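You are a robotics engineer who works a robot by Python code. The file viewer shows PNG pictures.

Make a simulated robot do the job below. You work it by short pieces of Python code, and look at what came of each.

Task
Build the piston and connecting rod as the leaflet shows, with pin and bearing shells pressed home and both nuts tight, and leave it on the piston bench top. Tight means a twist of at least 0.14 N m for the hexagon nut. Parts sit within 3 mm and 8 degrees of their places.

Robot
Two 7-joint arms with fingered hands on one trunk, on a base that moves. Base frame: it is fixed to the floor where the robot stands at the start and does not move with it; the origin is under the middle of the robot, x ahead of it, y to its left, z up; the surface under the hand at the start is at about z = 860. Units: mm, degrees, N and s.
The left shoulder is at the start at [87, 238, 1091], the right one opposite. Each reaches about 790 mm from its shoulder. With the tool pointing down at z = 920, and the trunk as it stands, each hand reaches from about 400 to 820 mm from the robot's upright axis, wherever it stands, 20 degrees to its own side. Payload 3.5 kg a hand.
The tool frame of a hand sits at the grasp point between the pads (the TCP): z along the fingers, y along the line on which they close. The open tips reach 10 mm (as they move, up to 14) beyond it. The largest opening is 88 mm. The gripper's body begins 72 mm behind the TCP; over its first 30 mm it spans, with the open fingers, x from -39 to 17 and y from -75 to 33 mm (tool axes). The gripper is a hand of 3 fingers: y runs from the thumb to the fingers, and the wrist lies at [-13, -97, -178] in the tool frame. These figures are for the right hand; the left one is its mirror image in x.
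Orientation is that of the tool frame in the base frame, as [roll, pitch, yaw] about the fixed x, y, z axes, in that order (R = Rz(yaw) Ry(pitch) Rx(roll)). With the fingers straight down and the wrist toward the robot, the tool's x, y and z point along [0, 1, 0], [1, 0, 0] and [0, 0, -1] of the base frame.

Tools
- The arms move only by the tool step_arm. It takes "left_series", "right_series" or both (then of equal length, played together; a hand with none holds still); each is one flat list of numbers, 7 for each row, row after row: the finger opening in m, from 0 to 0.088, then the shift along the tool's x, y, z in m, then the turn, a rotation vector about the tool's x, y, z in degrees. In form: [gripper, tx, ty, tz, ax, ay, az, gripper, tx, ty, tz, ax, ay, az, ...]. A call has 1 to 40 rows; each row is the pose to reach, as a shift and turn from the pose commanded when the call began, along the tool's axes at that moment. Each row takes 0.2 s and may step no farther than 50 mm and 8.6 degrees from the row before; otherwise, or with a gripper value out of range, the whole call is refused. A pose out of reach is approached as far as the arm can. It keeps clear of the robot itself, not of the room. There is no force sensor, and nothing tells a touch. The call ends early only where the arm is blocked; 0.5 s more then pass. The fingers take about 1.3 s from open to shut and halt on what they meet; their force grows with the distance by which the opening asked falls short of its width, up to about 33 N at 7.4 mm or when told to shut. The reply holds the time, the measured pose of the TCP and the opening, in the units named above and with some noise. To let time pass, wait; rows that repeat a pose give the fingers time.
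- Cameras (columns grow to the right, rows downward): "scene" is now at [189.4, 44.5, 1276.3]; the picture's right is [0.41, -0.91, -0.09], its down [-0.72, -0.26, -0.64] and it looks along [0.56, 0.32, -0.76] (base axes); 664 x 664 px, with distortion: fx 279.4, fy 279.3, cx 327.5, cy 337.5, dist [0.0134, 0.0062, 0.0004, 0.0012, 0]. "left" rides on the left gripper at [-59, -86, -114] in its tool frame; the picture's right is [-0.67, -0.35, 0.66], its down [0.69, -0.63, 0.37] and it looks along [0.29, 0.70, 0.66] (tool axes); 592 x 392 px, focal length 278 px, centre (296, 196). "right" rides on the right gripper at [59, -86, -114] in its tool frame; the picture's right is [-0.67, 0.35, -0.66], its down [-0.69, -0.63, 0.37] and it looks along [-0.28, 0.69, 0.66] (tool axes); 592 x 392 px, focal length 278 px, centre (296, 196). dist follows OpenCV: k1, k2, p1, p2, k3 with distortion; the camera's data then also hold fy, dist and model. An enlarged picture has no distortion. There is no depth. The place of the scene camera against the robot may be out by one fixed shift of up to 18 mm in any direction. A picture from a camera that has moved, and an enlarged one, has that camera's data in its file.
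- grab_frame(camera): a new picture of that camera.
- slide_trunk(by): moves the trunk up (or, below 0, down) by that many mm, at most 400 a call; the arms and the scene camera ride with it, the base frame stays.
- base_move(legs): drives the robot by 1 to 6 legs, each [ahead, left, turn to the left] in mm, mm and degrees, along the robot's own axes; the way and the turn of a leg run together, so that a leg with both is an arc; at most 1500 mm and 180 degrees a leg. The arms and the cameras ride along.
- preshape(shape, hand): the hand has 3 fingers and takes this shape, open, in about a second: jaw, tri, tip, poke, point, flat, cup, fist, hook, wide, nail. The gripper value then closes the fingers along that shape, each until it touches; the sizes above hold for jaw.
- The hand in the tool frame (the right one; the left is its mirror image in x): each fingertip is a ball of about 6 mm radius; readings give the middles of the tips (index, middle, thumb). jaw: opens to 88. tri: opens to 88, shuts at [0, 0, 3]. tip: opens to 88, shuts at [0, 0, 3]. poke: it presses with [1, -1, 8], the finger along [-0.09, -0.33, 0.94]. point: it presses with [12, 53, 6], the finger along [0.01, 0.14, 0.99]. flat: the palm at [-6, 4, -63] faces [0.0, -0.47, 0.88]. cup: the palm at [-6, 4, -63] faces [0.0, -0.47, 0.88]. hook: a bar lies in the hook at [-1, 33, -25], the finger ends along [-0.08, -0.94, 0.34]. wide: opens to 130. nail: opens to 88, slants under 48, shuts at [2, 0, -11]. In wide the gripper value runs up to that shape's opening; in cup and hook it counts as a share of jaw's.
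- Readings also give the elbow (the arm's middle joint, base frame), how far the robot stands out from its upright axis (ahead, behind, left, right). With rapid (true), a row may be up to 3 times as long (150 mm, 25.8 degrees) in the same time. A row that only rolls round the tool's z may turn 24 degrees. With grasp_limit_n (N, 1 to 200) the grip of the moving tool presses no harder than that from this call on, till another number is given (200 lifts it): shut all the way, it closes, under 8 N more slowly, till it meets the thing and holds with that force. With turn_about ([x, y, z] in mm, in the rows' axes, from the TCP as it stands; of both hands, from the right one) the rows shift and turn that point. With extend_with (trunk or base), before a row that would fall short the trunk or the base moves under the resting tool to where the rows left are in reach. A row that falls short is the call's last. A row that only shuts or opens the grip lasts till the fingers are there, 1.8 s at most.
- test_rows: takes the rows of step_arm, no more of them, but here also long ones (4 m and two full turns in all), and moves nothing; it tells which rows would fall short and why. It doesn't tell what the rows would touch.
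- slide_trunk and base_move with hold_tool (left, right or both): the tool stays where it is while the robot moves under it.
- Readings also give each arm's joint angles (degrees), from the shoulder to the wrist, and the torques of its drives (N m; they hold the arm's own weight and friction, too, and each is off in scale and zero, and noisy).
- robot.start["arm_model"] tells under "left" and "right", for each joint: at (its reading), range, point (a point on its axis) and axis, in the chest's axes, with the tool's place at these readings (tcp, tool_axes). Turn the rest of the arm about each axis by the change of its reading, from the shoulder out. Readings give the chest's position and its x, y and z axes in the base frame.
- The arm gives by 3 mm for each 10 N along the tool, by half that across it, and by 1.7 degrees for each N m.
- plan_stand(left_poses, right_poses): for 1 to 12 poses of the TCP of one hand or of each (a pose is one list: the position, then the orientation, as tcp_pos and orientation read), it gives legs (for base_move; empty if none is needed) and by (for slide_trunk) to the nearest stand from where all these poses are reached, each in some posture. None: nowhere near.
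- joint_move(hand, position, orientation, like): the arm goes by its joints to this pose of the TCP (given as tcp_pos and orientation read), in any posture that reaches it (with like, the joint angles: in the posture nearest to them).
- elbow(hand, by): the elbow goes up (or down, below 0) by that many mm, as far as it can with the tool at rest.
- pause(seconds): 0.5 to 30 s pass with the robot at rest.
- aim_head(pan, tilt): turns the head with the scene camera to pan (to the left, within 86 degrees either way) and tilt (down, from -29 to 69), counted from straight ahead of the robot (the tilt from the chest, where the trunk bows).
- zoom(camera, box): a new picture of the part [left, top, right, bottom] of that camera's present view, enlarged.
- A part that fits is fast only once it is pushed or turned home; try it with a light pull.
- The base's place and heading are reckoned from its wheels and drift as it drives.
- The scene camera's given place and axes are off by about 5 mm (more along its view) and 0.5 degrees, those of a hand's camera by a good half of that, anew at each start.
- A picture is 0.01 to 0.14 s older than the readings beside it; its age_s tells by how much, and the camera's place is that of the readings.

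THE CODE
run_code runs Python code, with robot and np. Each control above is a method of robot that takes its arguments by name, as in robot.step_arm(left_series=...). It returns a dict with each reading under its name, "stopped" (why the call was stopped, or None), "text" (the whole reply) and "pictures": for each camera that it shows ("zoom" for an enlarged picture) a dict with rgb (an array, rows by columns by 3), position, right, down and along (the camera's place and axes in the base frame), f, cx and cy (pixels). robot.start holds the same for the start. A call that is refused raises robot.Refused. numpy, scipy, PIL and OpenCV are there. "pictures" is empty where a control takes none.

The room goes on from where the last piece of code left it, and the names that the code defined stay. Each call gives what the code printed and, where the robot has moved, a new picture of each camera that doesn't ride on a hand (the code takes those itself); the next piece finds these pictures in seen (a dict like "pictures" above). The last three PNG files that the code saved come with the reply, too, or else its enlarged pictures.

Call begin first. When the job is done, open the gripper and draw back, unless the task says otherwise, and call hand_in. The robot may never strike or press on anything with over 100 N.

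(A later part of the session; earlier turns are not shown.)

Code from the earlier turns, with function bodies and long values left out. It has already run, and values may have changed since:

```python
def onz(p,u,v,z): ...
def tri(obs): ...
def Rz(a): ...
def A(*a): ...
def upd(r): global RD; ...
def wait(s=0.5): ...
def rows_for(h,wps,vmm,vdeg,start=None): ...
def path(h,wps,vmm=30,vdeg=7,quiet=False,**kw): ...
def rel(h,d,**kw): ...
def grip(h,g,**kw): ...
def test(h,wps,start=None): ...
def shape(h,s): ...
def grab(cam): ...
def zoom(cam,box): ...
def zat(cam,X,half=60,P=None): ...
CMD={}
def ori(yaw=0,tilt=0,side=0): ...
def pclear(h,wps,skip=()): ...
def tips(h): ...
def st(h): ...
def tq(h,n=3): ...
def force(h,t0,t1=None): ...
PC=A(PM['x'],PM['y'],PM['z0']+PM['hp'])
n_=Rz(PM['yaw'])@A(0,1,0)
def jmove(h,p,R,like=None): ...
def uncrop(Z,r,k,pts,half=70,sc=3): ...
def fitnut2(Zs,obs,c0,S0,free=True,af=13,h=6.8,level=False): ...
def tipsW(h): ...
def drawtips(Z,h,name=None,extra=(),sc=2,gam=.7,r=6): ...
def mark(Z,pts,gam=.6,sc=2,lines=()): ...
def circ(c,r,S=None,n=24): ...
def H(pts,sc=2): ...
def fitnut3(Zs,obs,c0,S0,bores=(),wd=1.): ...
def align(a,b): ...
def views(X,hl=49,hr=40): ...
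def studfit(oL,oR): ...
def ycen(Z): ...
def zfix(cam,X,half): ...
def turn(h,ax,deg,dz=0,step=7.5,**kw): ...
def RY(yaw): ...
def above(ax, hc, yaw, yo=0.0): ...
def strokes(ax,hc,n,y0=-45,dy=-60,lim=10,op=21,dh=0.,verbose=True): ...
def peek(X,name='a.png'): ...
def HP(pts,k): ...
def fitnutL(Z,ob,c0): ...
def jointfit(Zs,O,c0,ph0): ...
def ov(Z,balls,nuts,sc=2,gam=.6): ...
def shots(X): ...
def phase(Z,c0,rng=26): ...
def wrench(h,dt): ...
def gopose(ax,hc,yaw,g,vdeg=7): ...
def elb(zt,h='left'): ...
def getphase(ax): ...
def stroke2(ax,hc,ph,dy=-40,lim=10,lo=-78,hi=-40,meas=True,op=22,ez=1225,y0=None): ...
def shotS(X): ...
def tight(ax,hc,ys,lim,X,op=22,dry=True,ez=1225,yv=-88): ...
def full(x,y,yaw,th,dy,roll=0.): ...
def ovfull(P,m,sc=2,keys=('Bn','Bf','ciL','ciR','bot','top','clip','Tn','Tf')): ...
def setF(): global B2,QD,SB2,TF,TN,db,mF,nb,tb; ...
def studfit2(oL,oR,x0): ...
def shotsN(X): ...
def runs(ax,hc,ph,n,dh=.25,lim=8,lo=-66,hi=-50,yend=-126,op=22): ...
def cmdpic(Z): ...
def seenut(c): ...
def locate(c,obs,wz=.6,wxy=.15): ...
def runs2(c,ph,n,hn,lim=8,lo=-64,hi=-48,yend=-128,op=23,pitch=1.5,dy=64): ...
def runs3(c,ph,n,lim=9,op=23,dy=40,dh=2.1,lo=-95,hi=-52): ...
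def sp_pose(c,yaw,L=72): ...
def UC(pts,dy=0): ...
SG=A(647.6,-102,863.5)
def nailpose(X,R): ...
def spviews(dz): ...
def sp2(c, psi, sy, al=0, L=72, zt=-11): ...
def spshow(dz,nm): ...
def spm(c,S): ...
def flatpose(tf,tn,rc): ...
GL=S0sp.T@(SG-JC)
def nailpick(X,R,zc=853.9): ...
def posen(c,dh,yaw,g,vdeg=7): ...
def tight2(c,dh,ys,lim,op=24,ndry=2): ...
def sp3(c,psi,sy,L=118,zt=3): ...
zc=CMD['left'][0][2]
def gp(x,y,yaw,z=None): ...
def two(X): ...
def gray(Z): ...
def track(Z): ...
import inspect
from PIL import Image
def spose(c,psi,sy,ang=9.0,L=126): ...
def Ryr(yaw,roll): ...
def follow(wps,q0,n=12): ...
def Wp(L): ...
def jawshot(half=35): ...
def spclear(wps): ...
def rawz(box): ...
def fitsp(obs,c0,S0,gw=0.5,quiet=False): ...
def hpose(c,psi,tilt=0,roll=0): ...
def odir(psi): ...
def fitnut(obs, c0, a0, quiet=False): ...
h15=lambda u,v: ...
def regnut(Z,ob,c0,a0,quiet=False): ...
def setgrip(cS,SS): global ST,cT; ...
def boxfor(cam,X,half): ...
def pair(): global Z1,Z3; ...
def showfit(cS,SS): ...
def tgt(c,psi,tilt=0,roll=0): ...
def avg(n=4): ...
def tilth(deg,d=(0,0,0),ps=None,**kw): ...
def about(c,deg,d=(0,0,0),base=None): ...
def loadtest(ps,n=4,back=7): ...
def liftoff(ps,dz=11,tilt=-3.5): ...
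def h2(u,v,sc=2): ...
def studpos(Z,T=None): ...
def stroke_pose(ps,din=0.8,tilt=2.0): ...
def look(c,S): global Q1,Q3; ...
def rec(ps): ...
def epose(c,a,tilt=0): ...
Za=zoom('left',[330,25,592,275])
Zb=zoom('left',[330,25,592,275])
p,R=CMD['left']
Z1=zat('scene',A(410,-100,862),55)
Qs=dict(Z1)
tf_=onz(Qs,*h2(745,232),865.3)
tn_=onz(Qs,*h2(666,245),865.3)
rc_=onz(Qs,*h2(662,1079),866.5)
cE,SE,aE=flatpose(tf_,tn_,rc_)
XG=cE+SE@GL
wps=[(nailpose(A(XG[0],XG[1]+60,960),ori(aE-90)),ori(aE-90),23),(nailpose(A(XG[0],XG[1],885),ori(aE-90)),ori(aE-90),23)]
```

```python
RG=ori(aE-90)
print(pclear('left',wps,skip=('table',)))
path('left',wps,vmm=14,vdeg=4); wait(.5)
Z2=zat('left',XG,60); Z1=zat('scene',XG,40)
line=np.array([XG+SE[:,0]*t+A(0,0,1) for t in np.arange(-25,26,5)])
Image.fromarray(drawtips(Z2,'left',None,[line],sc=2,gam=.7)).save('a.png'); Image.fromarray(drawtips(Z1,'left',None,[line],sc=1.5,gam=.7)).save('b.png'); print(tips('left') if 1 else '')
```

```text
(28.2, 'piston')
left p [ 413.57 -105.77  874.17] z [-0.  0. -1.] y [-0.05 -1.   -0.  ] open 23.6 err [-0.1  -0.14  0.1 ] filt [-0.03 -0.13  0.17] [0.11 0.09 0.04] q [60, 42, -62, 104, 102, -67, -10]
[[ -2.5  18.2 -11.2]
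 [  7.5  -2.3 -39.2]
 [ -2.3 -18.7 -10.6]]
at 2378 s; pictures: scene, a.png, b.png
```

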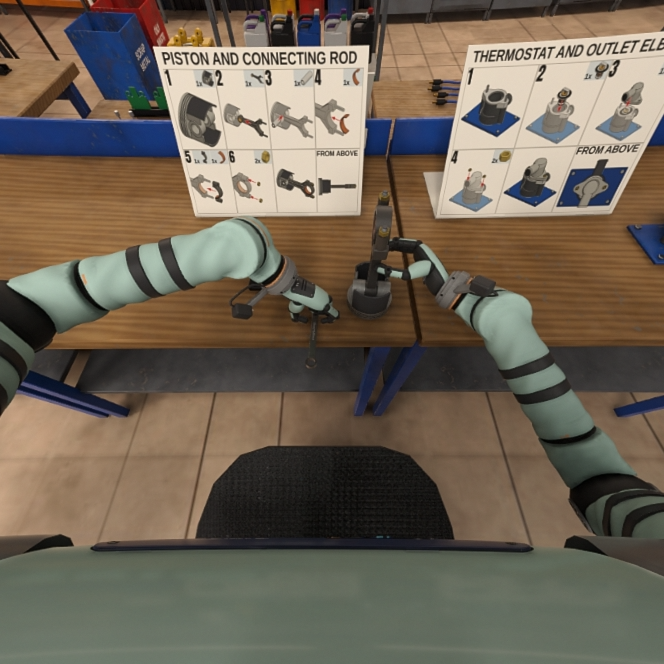

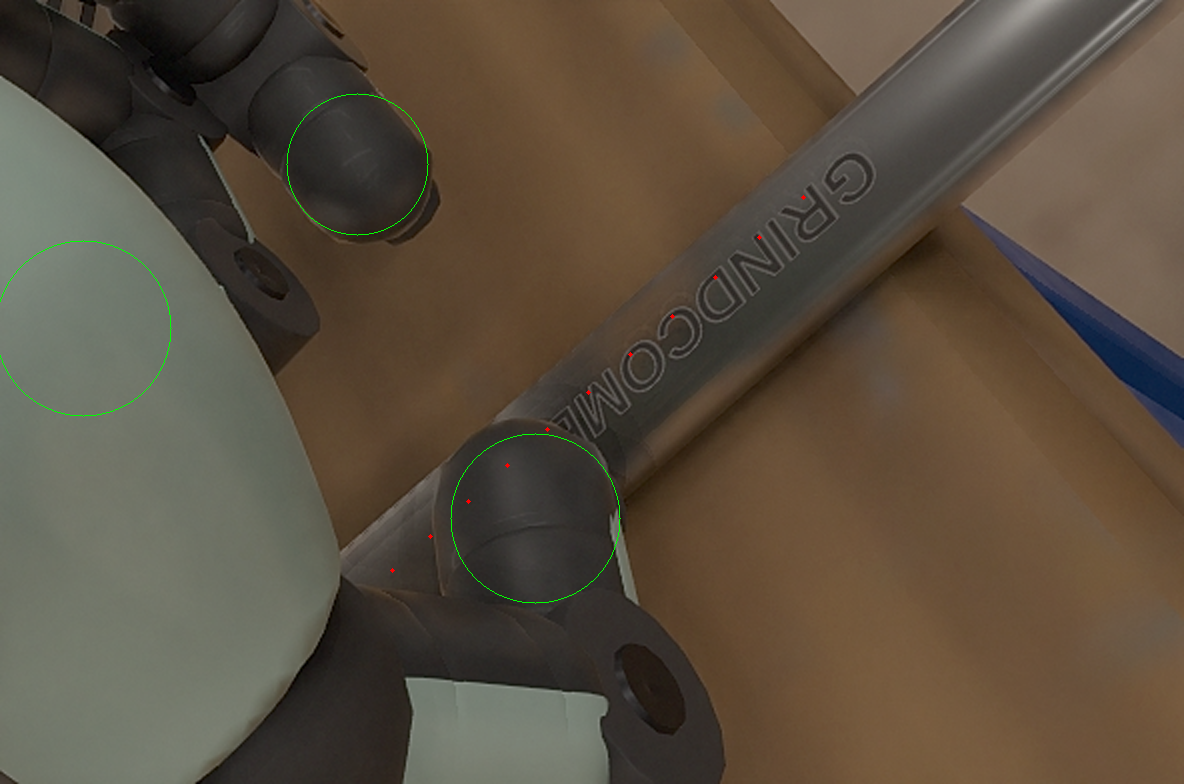

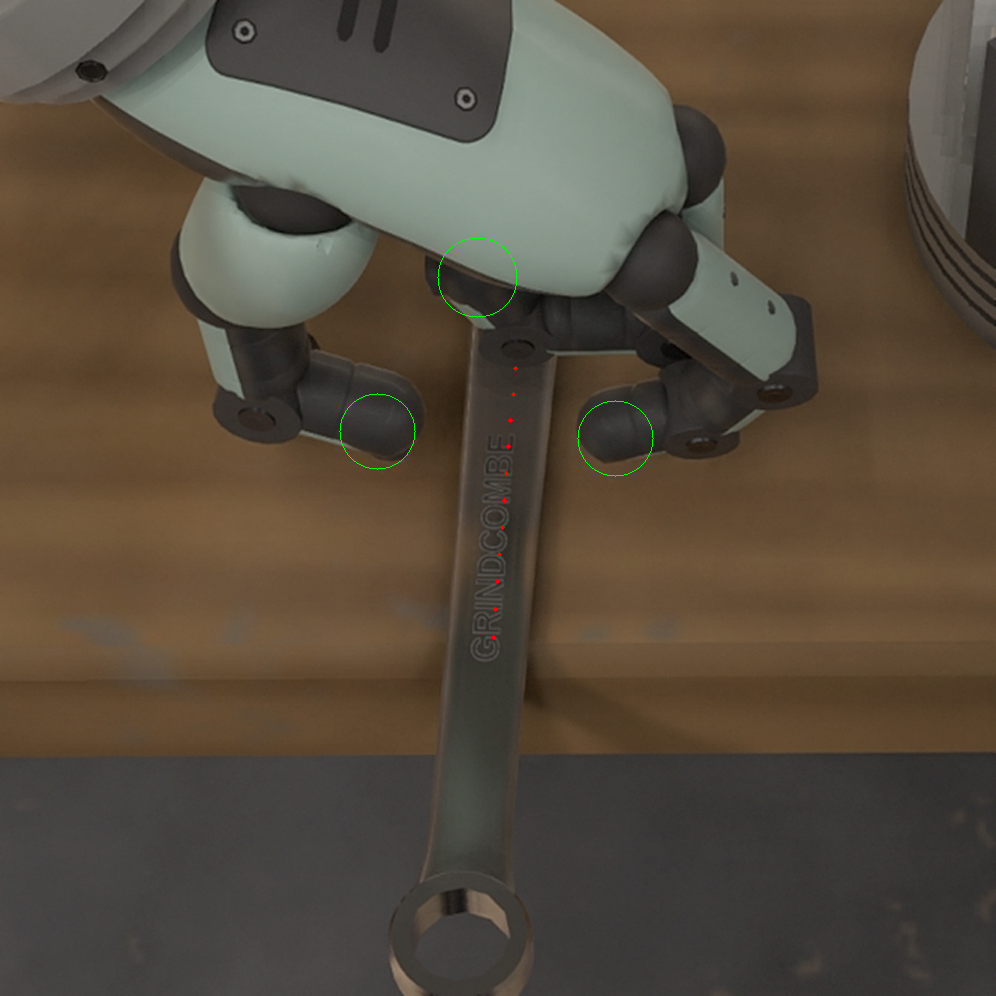

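```python
XG=XG+A(0,1.1,0)
out=nailpick(XG,RG); print(type(out)); st('left')
Z2=zat('left',XG,70); Z1=zat('scene',XG,60)
Image.fromarray(drawtips(Z2,'left',None,sc=2,gam=.7)).save('a.png'); Image.fromarray(mark(Z1,[],sc=1.5,gam=.7)).save('b.png')
```

```text
down [ 1.02 -0.29 -4.12] 853.9000000000001
10.6 [[-3.5, 9.3, -10.7], [-1.9, -13.7, -11.8]]
<class 'numpy.ndarray'>
left p [ 413.93 -104.48  870.06] z [-0.  0. -1.] y [-0.05 -1.   -0.  ] open 7.8 err [-0.   -0.07  0.8 ] filt [ 0.3  -0.06  1.16] [0.11 0.09 0.04] q [60, 42, -62, 104, 101, -67, -10]
at 2387 s; pictures: scene, a.png, b.png
```

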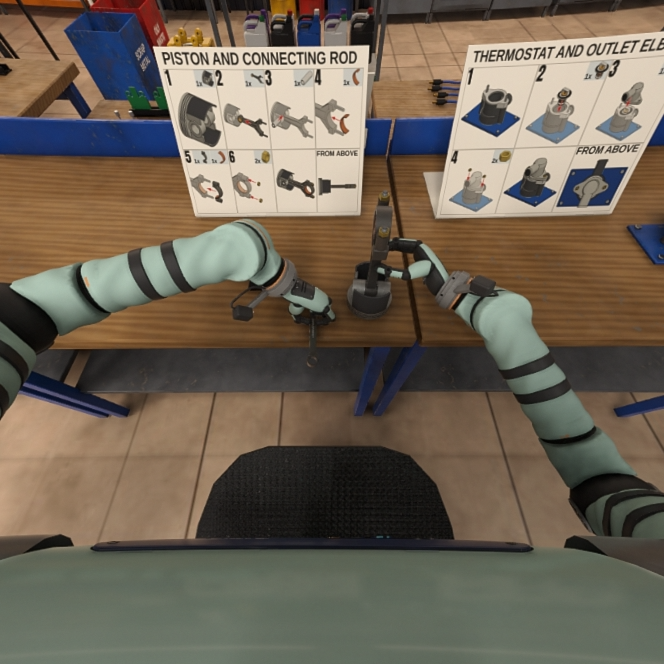

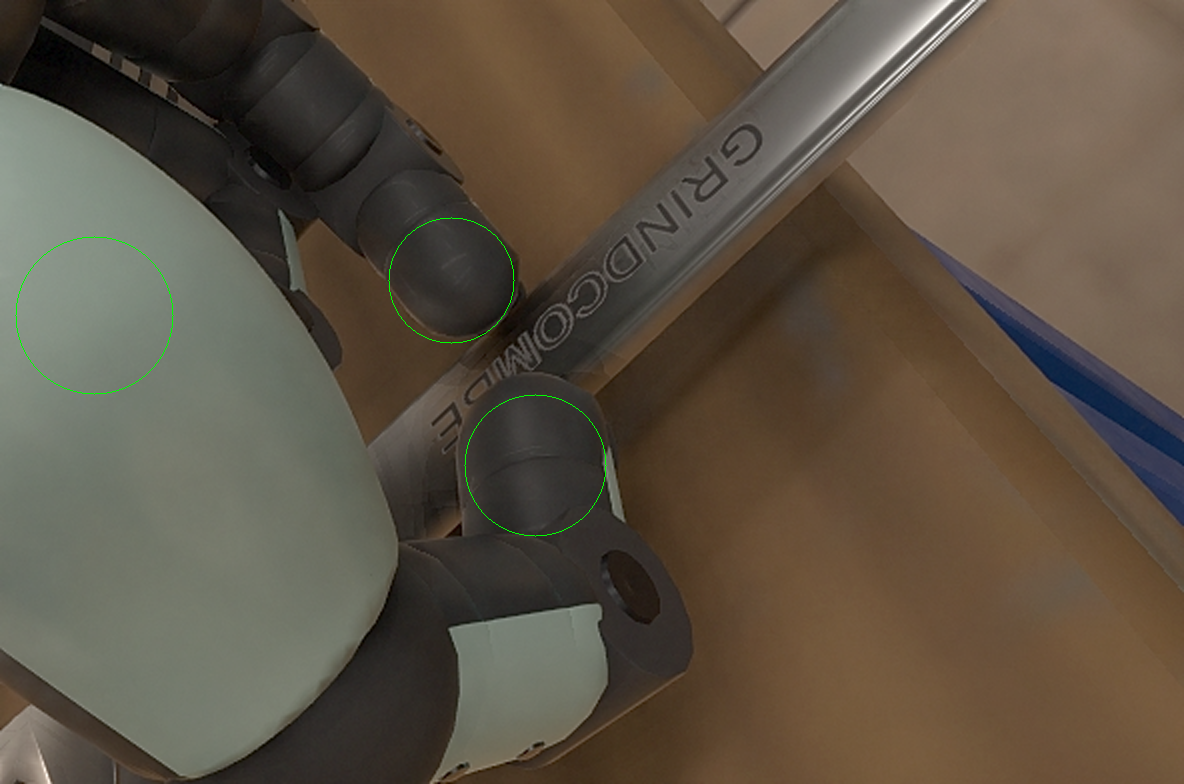

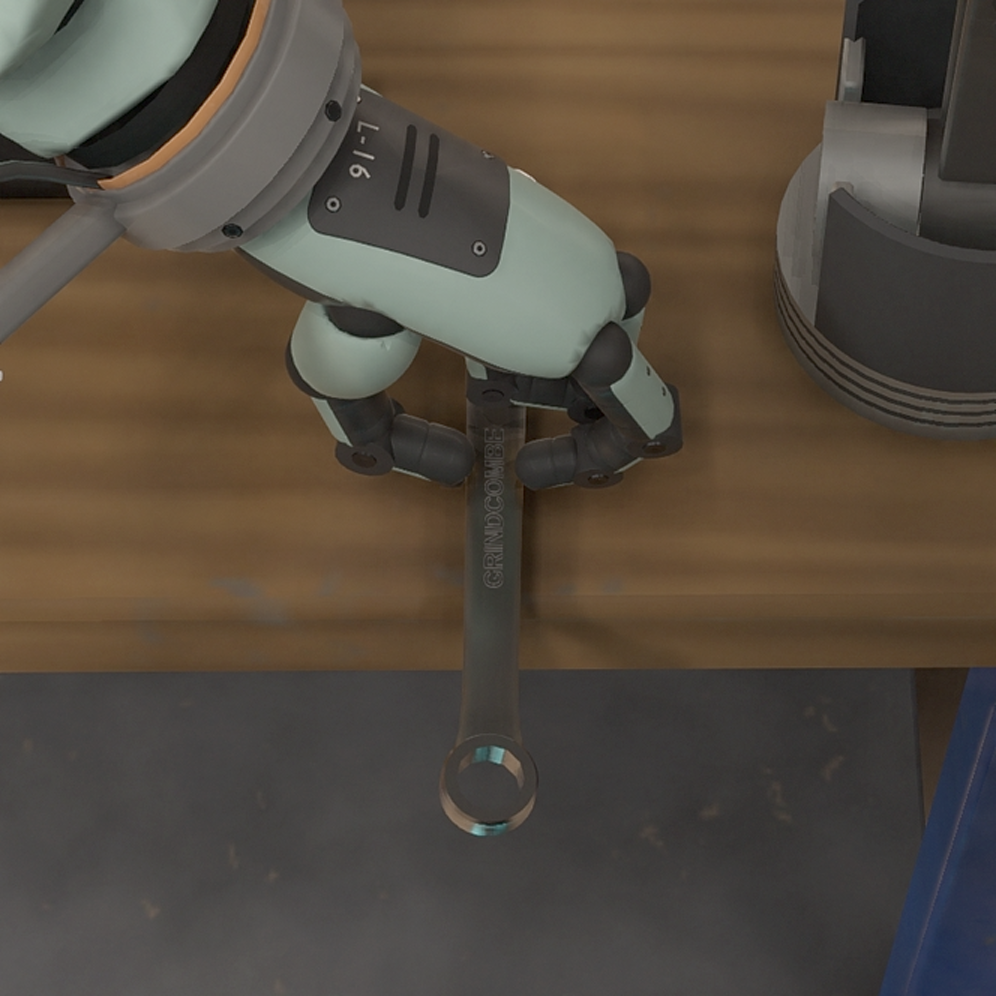

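```python
Image.fromarray(out).save('c.png')
Zl=grab('left'); Image.fromarray(mark(Zl,[],sc=2,gam=.7)).save('a.png')
Z3=zat('right',A(450,-105,872),90); Image.fromarray(mark(Z3,[],sc=2,gam=.6)).save('b.png'); print(RD['left_fingertips'],RD['left_opening'])
```

```text
[[-2.1, 9.0, -10.5], [7.1, -2.1, -48.4], [-1.9, -13.7, -11.8]] 7.8
at 2387 s; pictures: c.png, a.png, b.png
```

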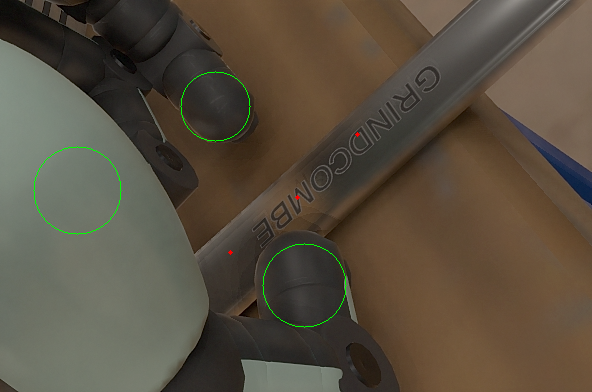

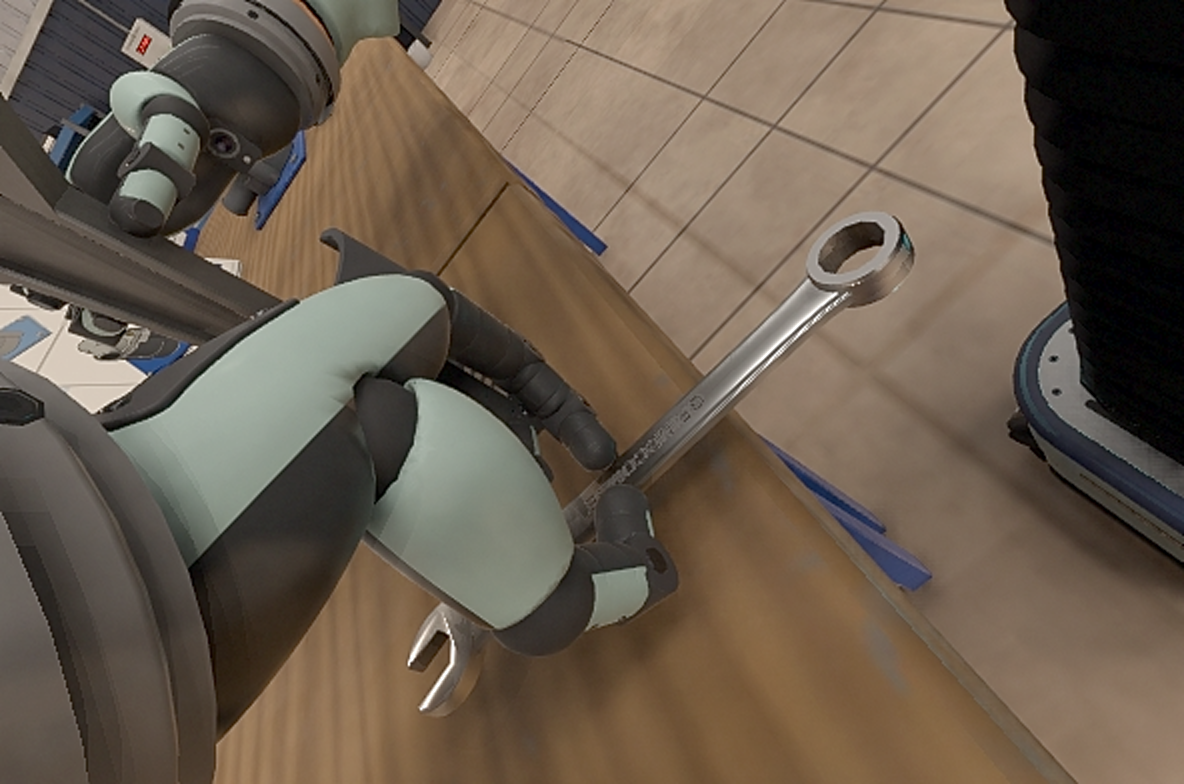

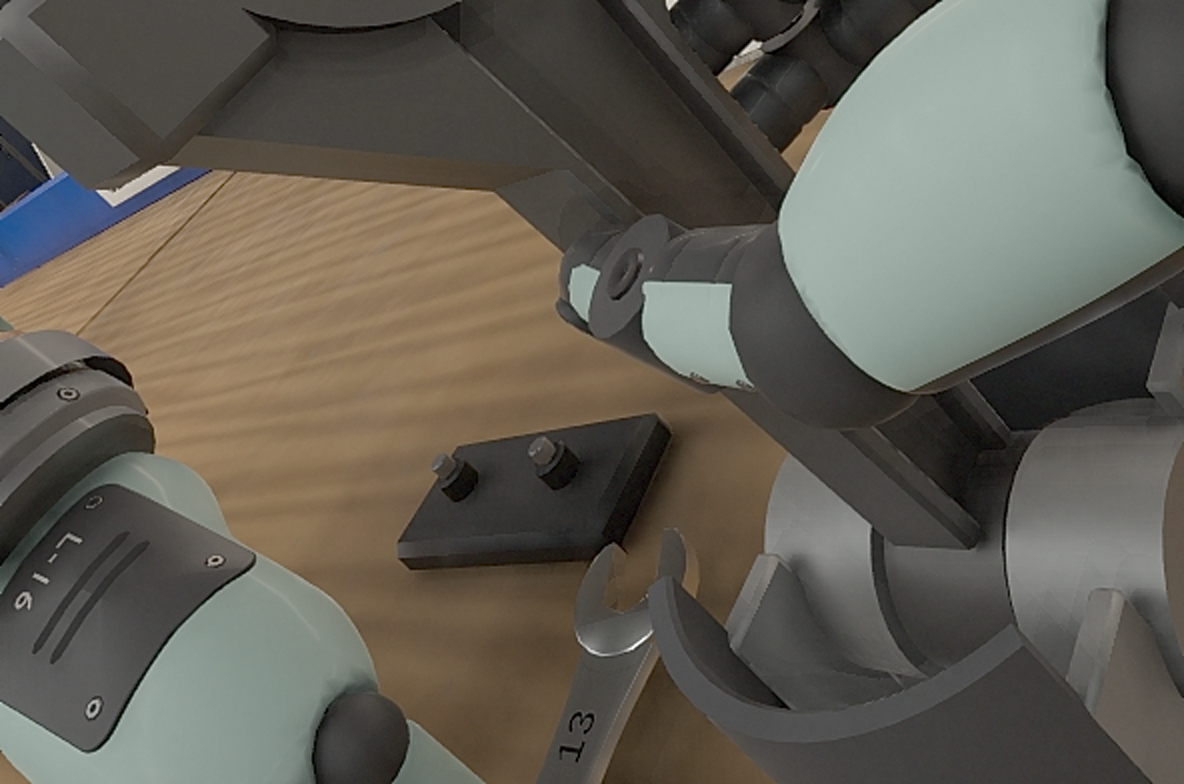

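```python
Qs=dict(Z1); Qs['position']=Z1['position']+4.0*Z1['down']-0.6*Z1['right']
print('ring',tri([(Qs,*h15(489,778)),(Zl,*h2(853,250))]))
print('tn',tri([(Z3,*h2(620,546)),(Zl,*h2(419,708))]),'tf',tri([(Z3,*h2(668,531)),(Zl,*h2(408,660))]))
print(zc,SG,CMD['left'][0])
zc_=869.5
wps=[gp(480,-106,-92,zc_),gp(545,-112,-90,zc_),gp(600,-110,-60,zc_),gp(630,-106,-30,zc_),gp(647.6,-102,2,zc_)]
print(pclear('left',wps,skip=('table','span')),test('left',wps))
def spdist(wps):
    m=(1e3,'')
    for p,R,g in rows_for('left',wps,10,4):
        G=p+R@A(-2,0,-11)
        for t,r in ((82,6),(71,15),(40,8),(0,8),(-40,8),(-82,10)):
            X=G+t*(R@Rz(-2)@A(1,0,0))
            m=min(m,(round(np.linalg.norm(np.maximum(0,np.maximum(A(505,-59,0)-X*A(1,1,0),X*A(1,1,0)-A(548,45,0))))-r,1),'holder'),(round(np.linalg.norm((X-PC)[:2])-45-r,1),'piston'),(round(738-X[0]-r,1),'leaflet'))
    return m
print(spdist(wps))
```

```text
ring (array([ 331.9 , -103.33,  872.34]), [np.float64(0.95), np.float64(0.95)])
tn (array([492.95, -92.99, 882.62]), [np.float64(0.65), np.float64(0.65)]) tf (array([ 495.23, -108.23,  882.53]), [np.float64(0.08), np.float64(0.08)])
867.3000000000002 [ 647.6 -102.   863.5] [ 413.63 -104.42  868.9 ]
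(14.2, 'piston') every row is in reach
left fingertips at the last pose, as now bent (base frame): [[646.0, 247.0, 879.0], [633.0, 255.0, 917.0], [624.0, 244.0, 881.0]]
(np.float64(28.4), 'piston')
at 2387 s; pictures: scene
```

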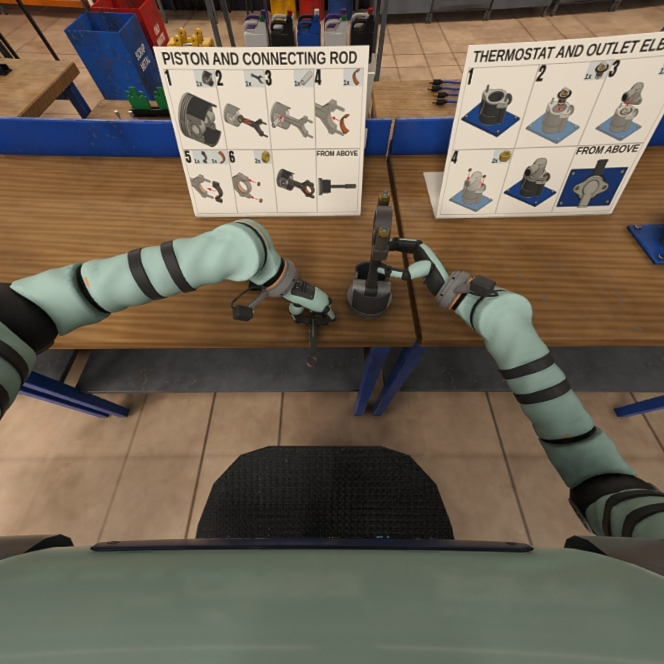

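```python
wps=[gp(411.6,-104.4,-93,875),gp(490,-107,-92,875),gp(545,-112,-90,871)]
print(pclear('left',wps,skip=('table','span'))); path('left',wps,vmm=6,vdeg=3)
Zl=grab('left'); Image.fromarray(mark(Zl,[],sc=2,gam=.7)).save('a.png'); print(RD['left_fingertips'],RD['left_opening'])
```

```text
(13.6, 'piston')
left p [ 547.68 -113.32  871.4 ] z [ 0.  0. -1.] y [-0.01 -1.   -0.  ] open 7.8 err [ 0.78 -1.65  0.2 ] filt [ 0.68 -1.32  0.4 ] [ 0.2 -0.  -0.3] q [69, 28, -57, 65, 115, -74, -31]
[[-2.1, 9.0, -10.5], [7.1, -2.1, -48.4], [-2.2, -12.4, -11.4]] 7.8
at 2392 s; pictures: scene, a.png
```

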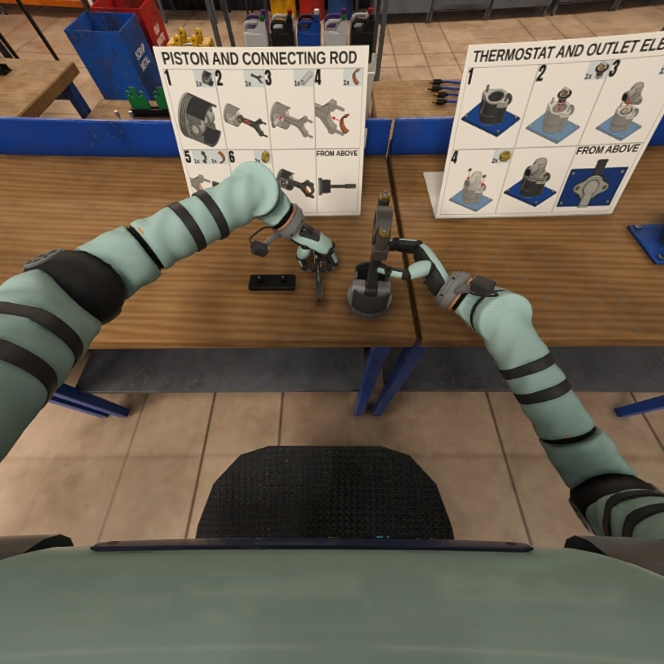

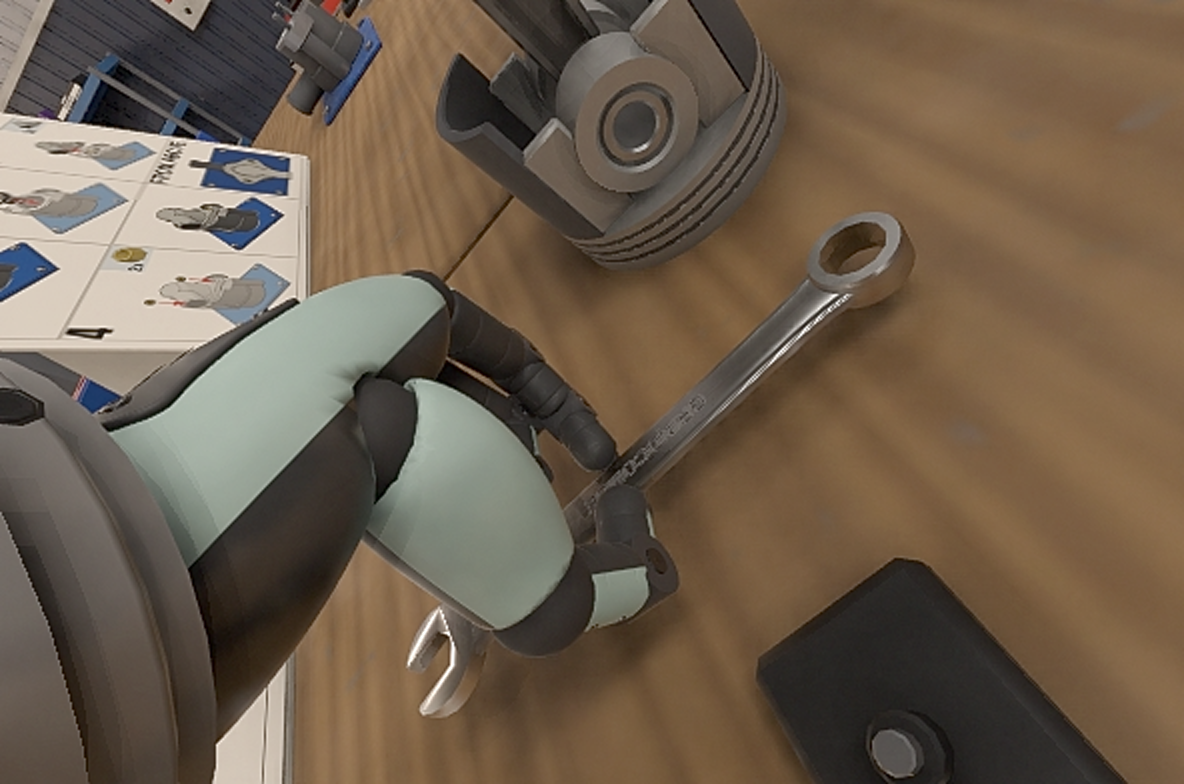

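```python
wps=[gp(600,-110,-60,871),gp(630,-106,-30,871),gp(649,-102,2,871)]
print(pclear('left',wps,skip=('table','span')),test('left',wps+[gp(649,-102,2,854)]),pclear('left',wps+[gp(649,-102,2,854)],skip=('table','span')),spdist(wps)); path('left',wps,vmm=7,vdeg=3.5)
Zl=grab('left'); Image.fromarray(mark(Zl,[A(638.9,-31.8,863),A(652.9,-183.5,865)],sc=2,gam=.7)).save('a.png'); print(RD['left_fingertips'],RD['left_opening'])
```

```text
(18.8, 'holder') every row is in reach
left fingertips at the last pose, as now bent (base frame): [[647.0, 248.0, 864.0], [634.0, 255.0, 902.0], [625.0, 244.0, 865.0]] (18.8, 'holder') (np.float64(28.4), 'piston')
left p [ 649.76 -101.27  871.  ] z [ 0.  0. -1.] y [1.   0.03 0.  ] open 7.5 err [ 0.86 -1.26 -0.1 ] filt [ 0.83 -1.27 -0.  ] [ 0.01 -0.2  -0.1 ] q [78, 21, -70, 60, 62, -74, 86]
[[-3.6, 7.6, -10.8], [7.1, -2.1, -48.4], [-1.4, -13.2, -11.2]] 7.5
at 2398 s; pictures: scene, a.png
```

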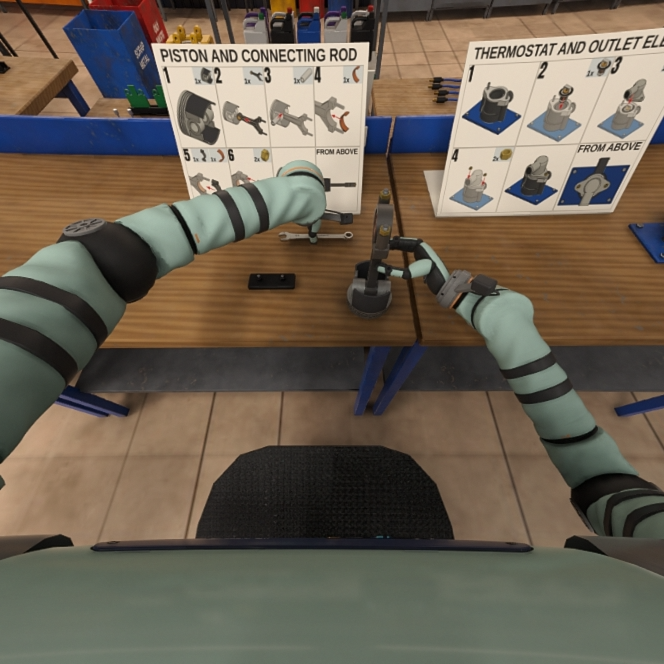

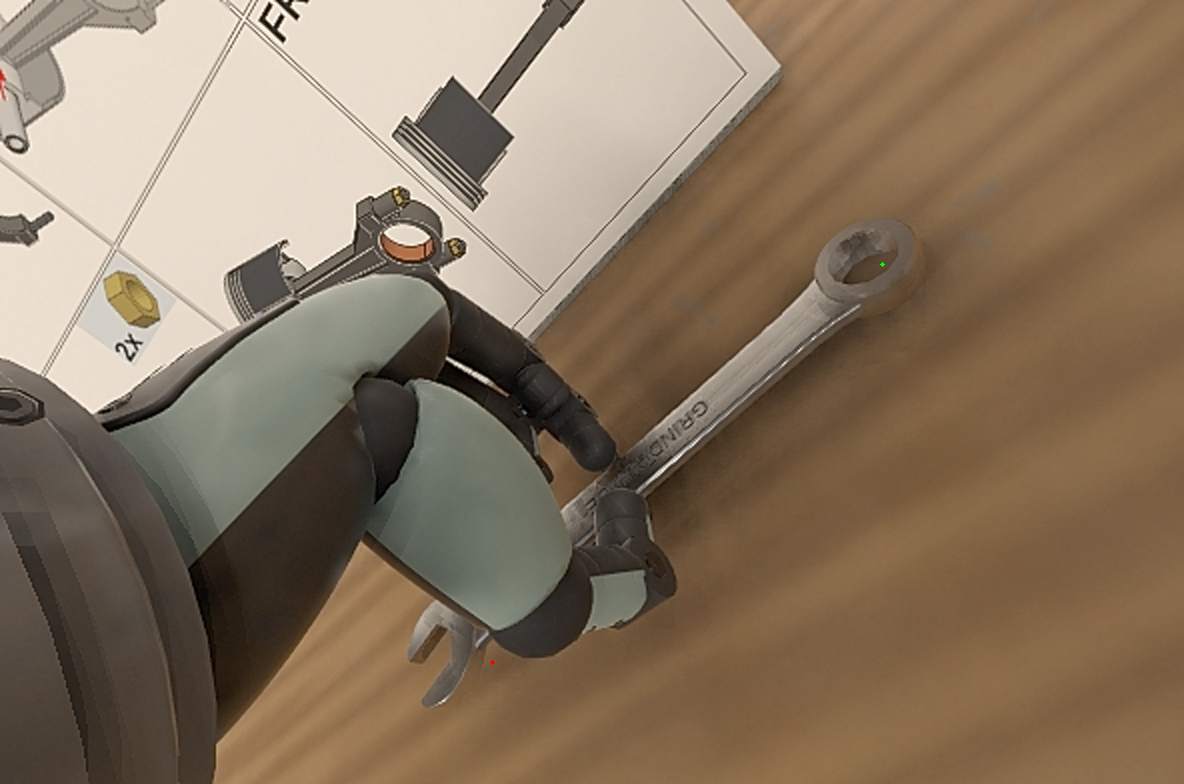

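```python
tb0=tq('left',1)
path('left',[gp(649,-102,2,860)],vmm=3,quiet=True); print(force('left',tb0).round(1))
path('left',[gp(649,-102,2,857)],vmm=2,quiet=True); print(force('left',tb0).round(1))
Za=grab('left')
grip('left',23); Zb=grab('left')
rel('left',A(0,0,40),vmm=8)
Zc=grab('left'); Image.fromarray(np.concatenate([mark(Za,[],sc=1,gam=.7),mark(Zb,[],sc=1,gam=.7),mark(Zc,[A(638.9,-31.8,863),A(652.9,-183.5,865)],sc=1,gam=.7)],1)).save('a.png')
```

```text
[-0.6  0.7  0.1]
[-0.7  0.2 -1.5]
left p [ 649.78 -100.2   857.87] z [ 0.  0. -1.] y [1.   0.03 0.  ] open 23.7 err [1.29 0.49 1.4 ] filt [ 0.85 -0.2   0.87] [ 0.01 -0.2  -0.1 ] q [77, 20, -70, 58, 61, -72, 85]
left p [ 649.86 -100.78  897.75] z [ 0.01 -0.   -1.  ] y [1.   0.03 0.01] open 23.5 err [ 1.03 -1.5   0.6 ] filt [ 0.93 -0.78  0.75] [-0.09 -0.3  -0.1 ] q [79, 22, -68, 62, 64, -78, 87]
at 2404 s; pictures: scene, a.png
```

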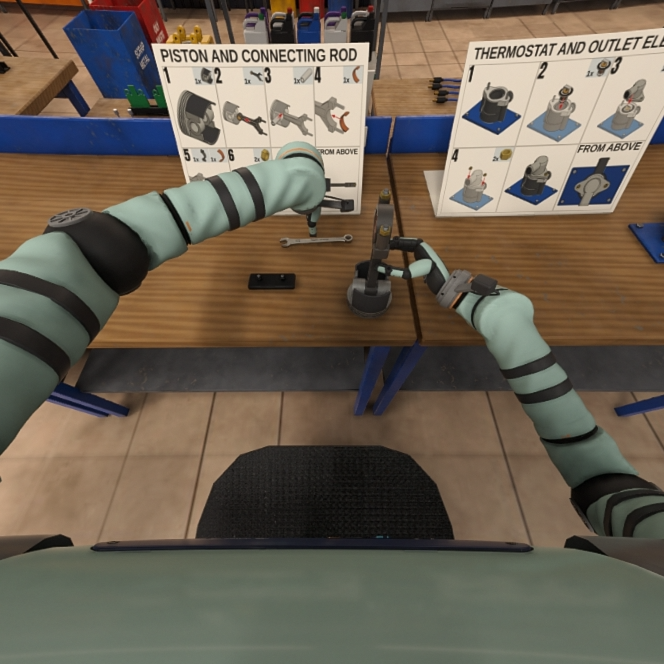

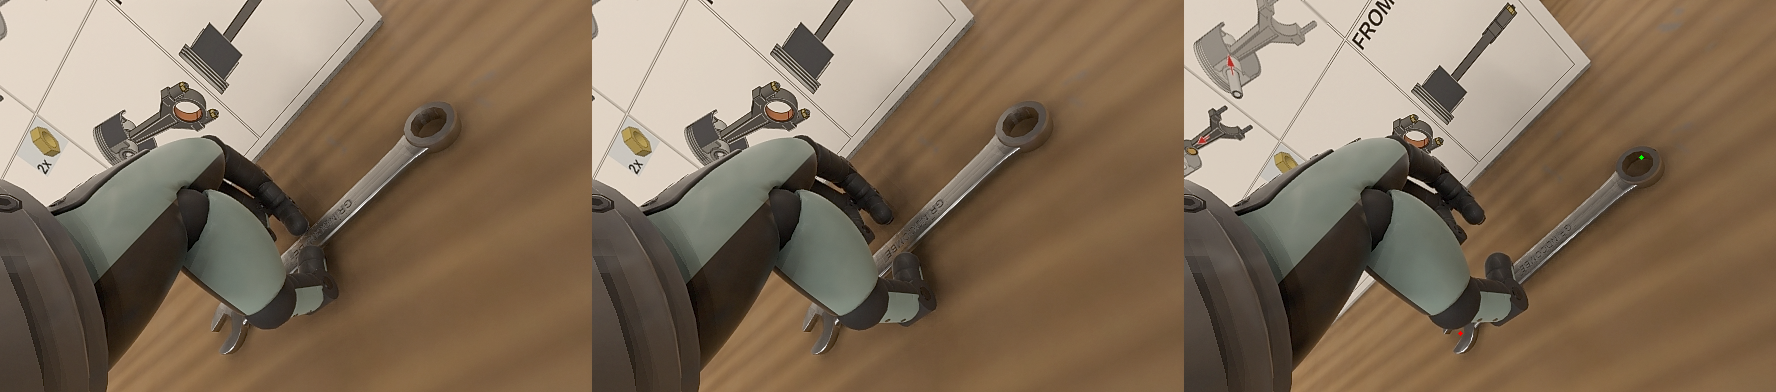

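```python
wps=[gp(620,-40,-20,930),gp(540,-20,-70,945),gp(480,-60,-90,925)]
print(pclear('left',wps,skip=('span',)),test('left',wps))
assert pclear('left',wps,skip=('span',))[0]>12
path('left',wps,vmm=16,vdeg=6)
ZL=zat('left',PC+36*n_,45); ZR=zat('right',PC-36*n_,45); Zl=grab('left')
Image.fromarray(np.concatenate([mark(ZL,[],sc=1.5,gam=.6),mark(ZR,[],sc=1.5,gam=.6)],1)).save('a.png'); Image.fromarray(mark(Zl,[],sc=2,gam=.7)).save('b.png')
ZS=zat('scene',A(470,-215,975),80); Image.fromarray(drawtips(ZS,'right',None,sc=1.5,gam=.7)).save('c.png')
```

```text
(28.0, 'rod') every row is in reach
left fingertips at the last pose, as now bent (base frame): [[467.0, 240.0, 936.0], [473.0, 262.0, 965.0], [462.0, 275.0, 936.0]]
left p [482.09 -60.22 925.39] z [-0. -0. -1.] y [ 0. -1.  0.] open 23.5 err [-0.13 -0.07  0.3 ] filt [ 0.09 -0.22  0.39] [-0.1  0.1  0.1] q [66, 47, -57, 95, 117, -74, -17]
at 2408 s; pictures: scene, a.png, b.png, c.png
```

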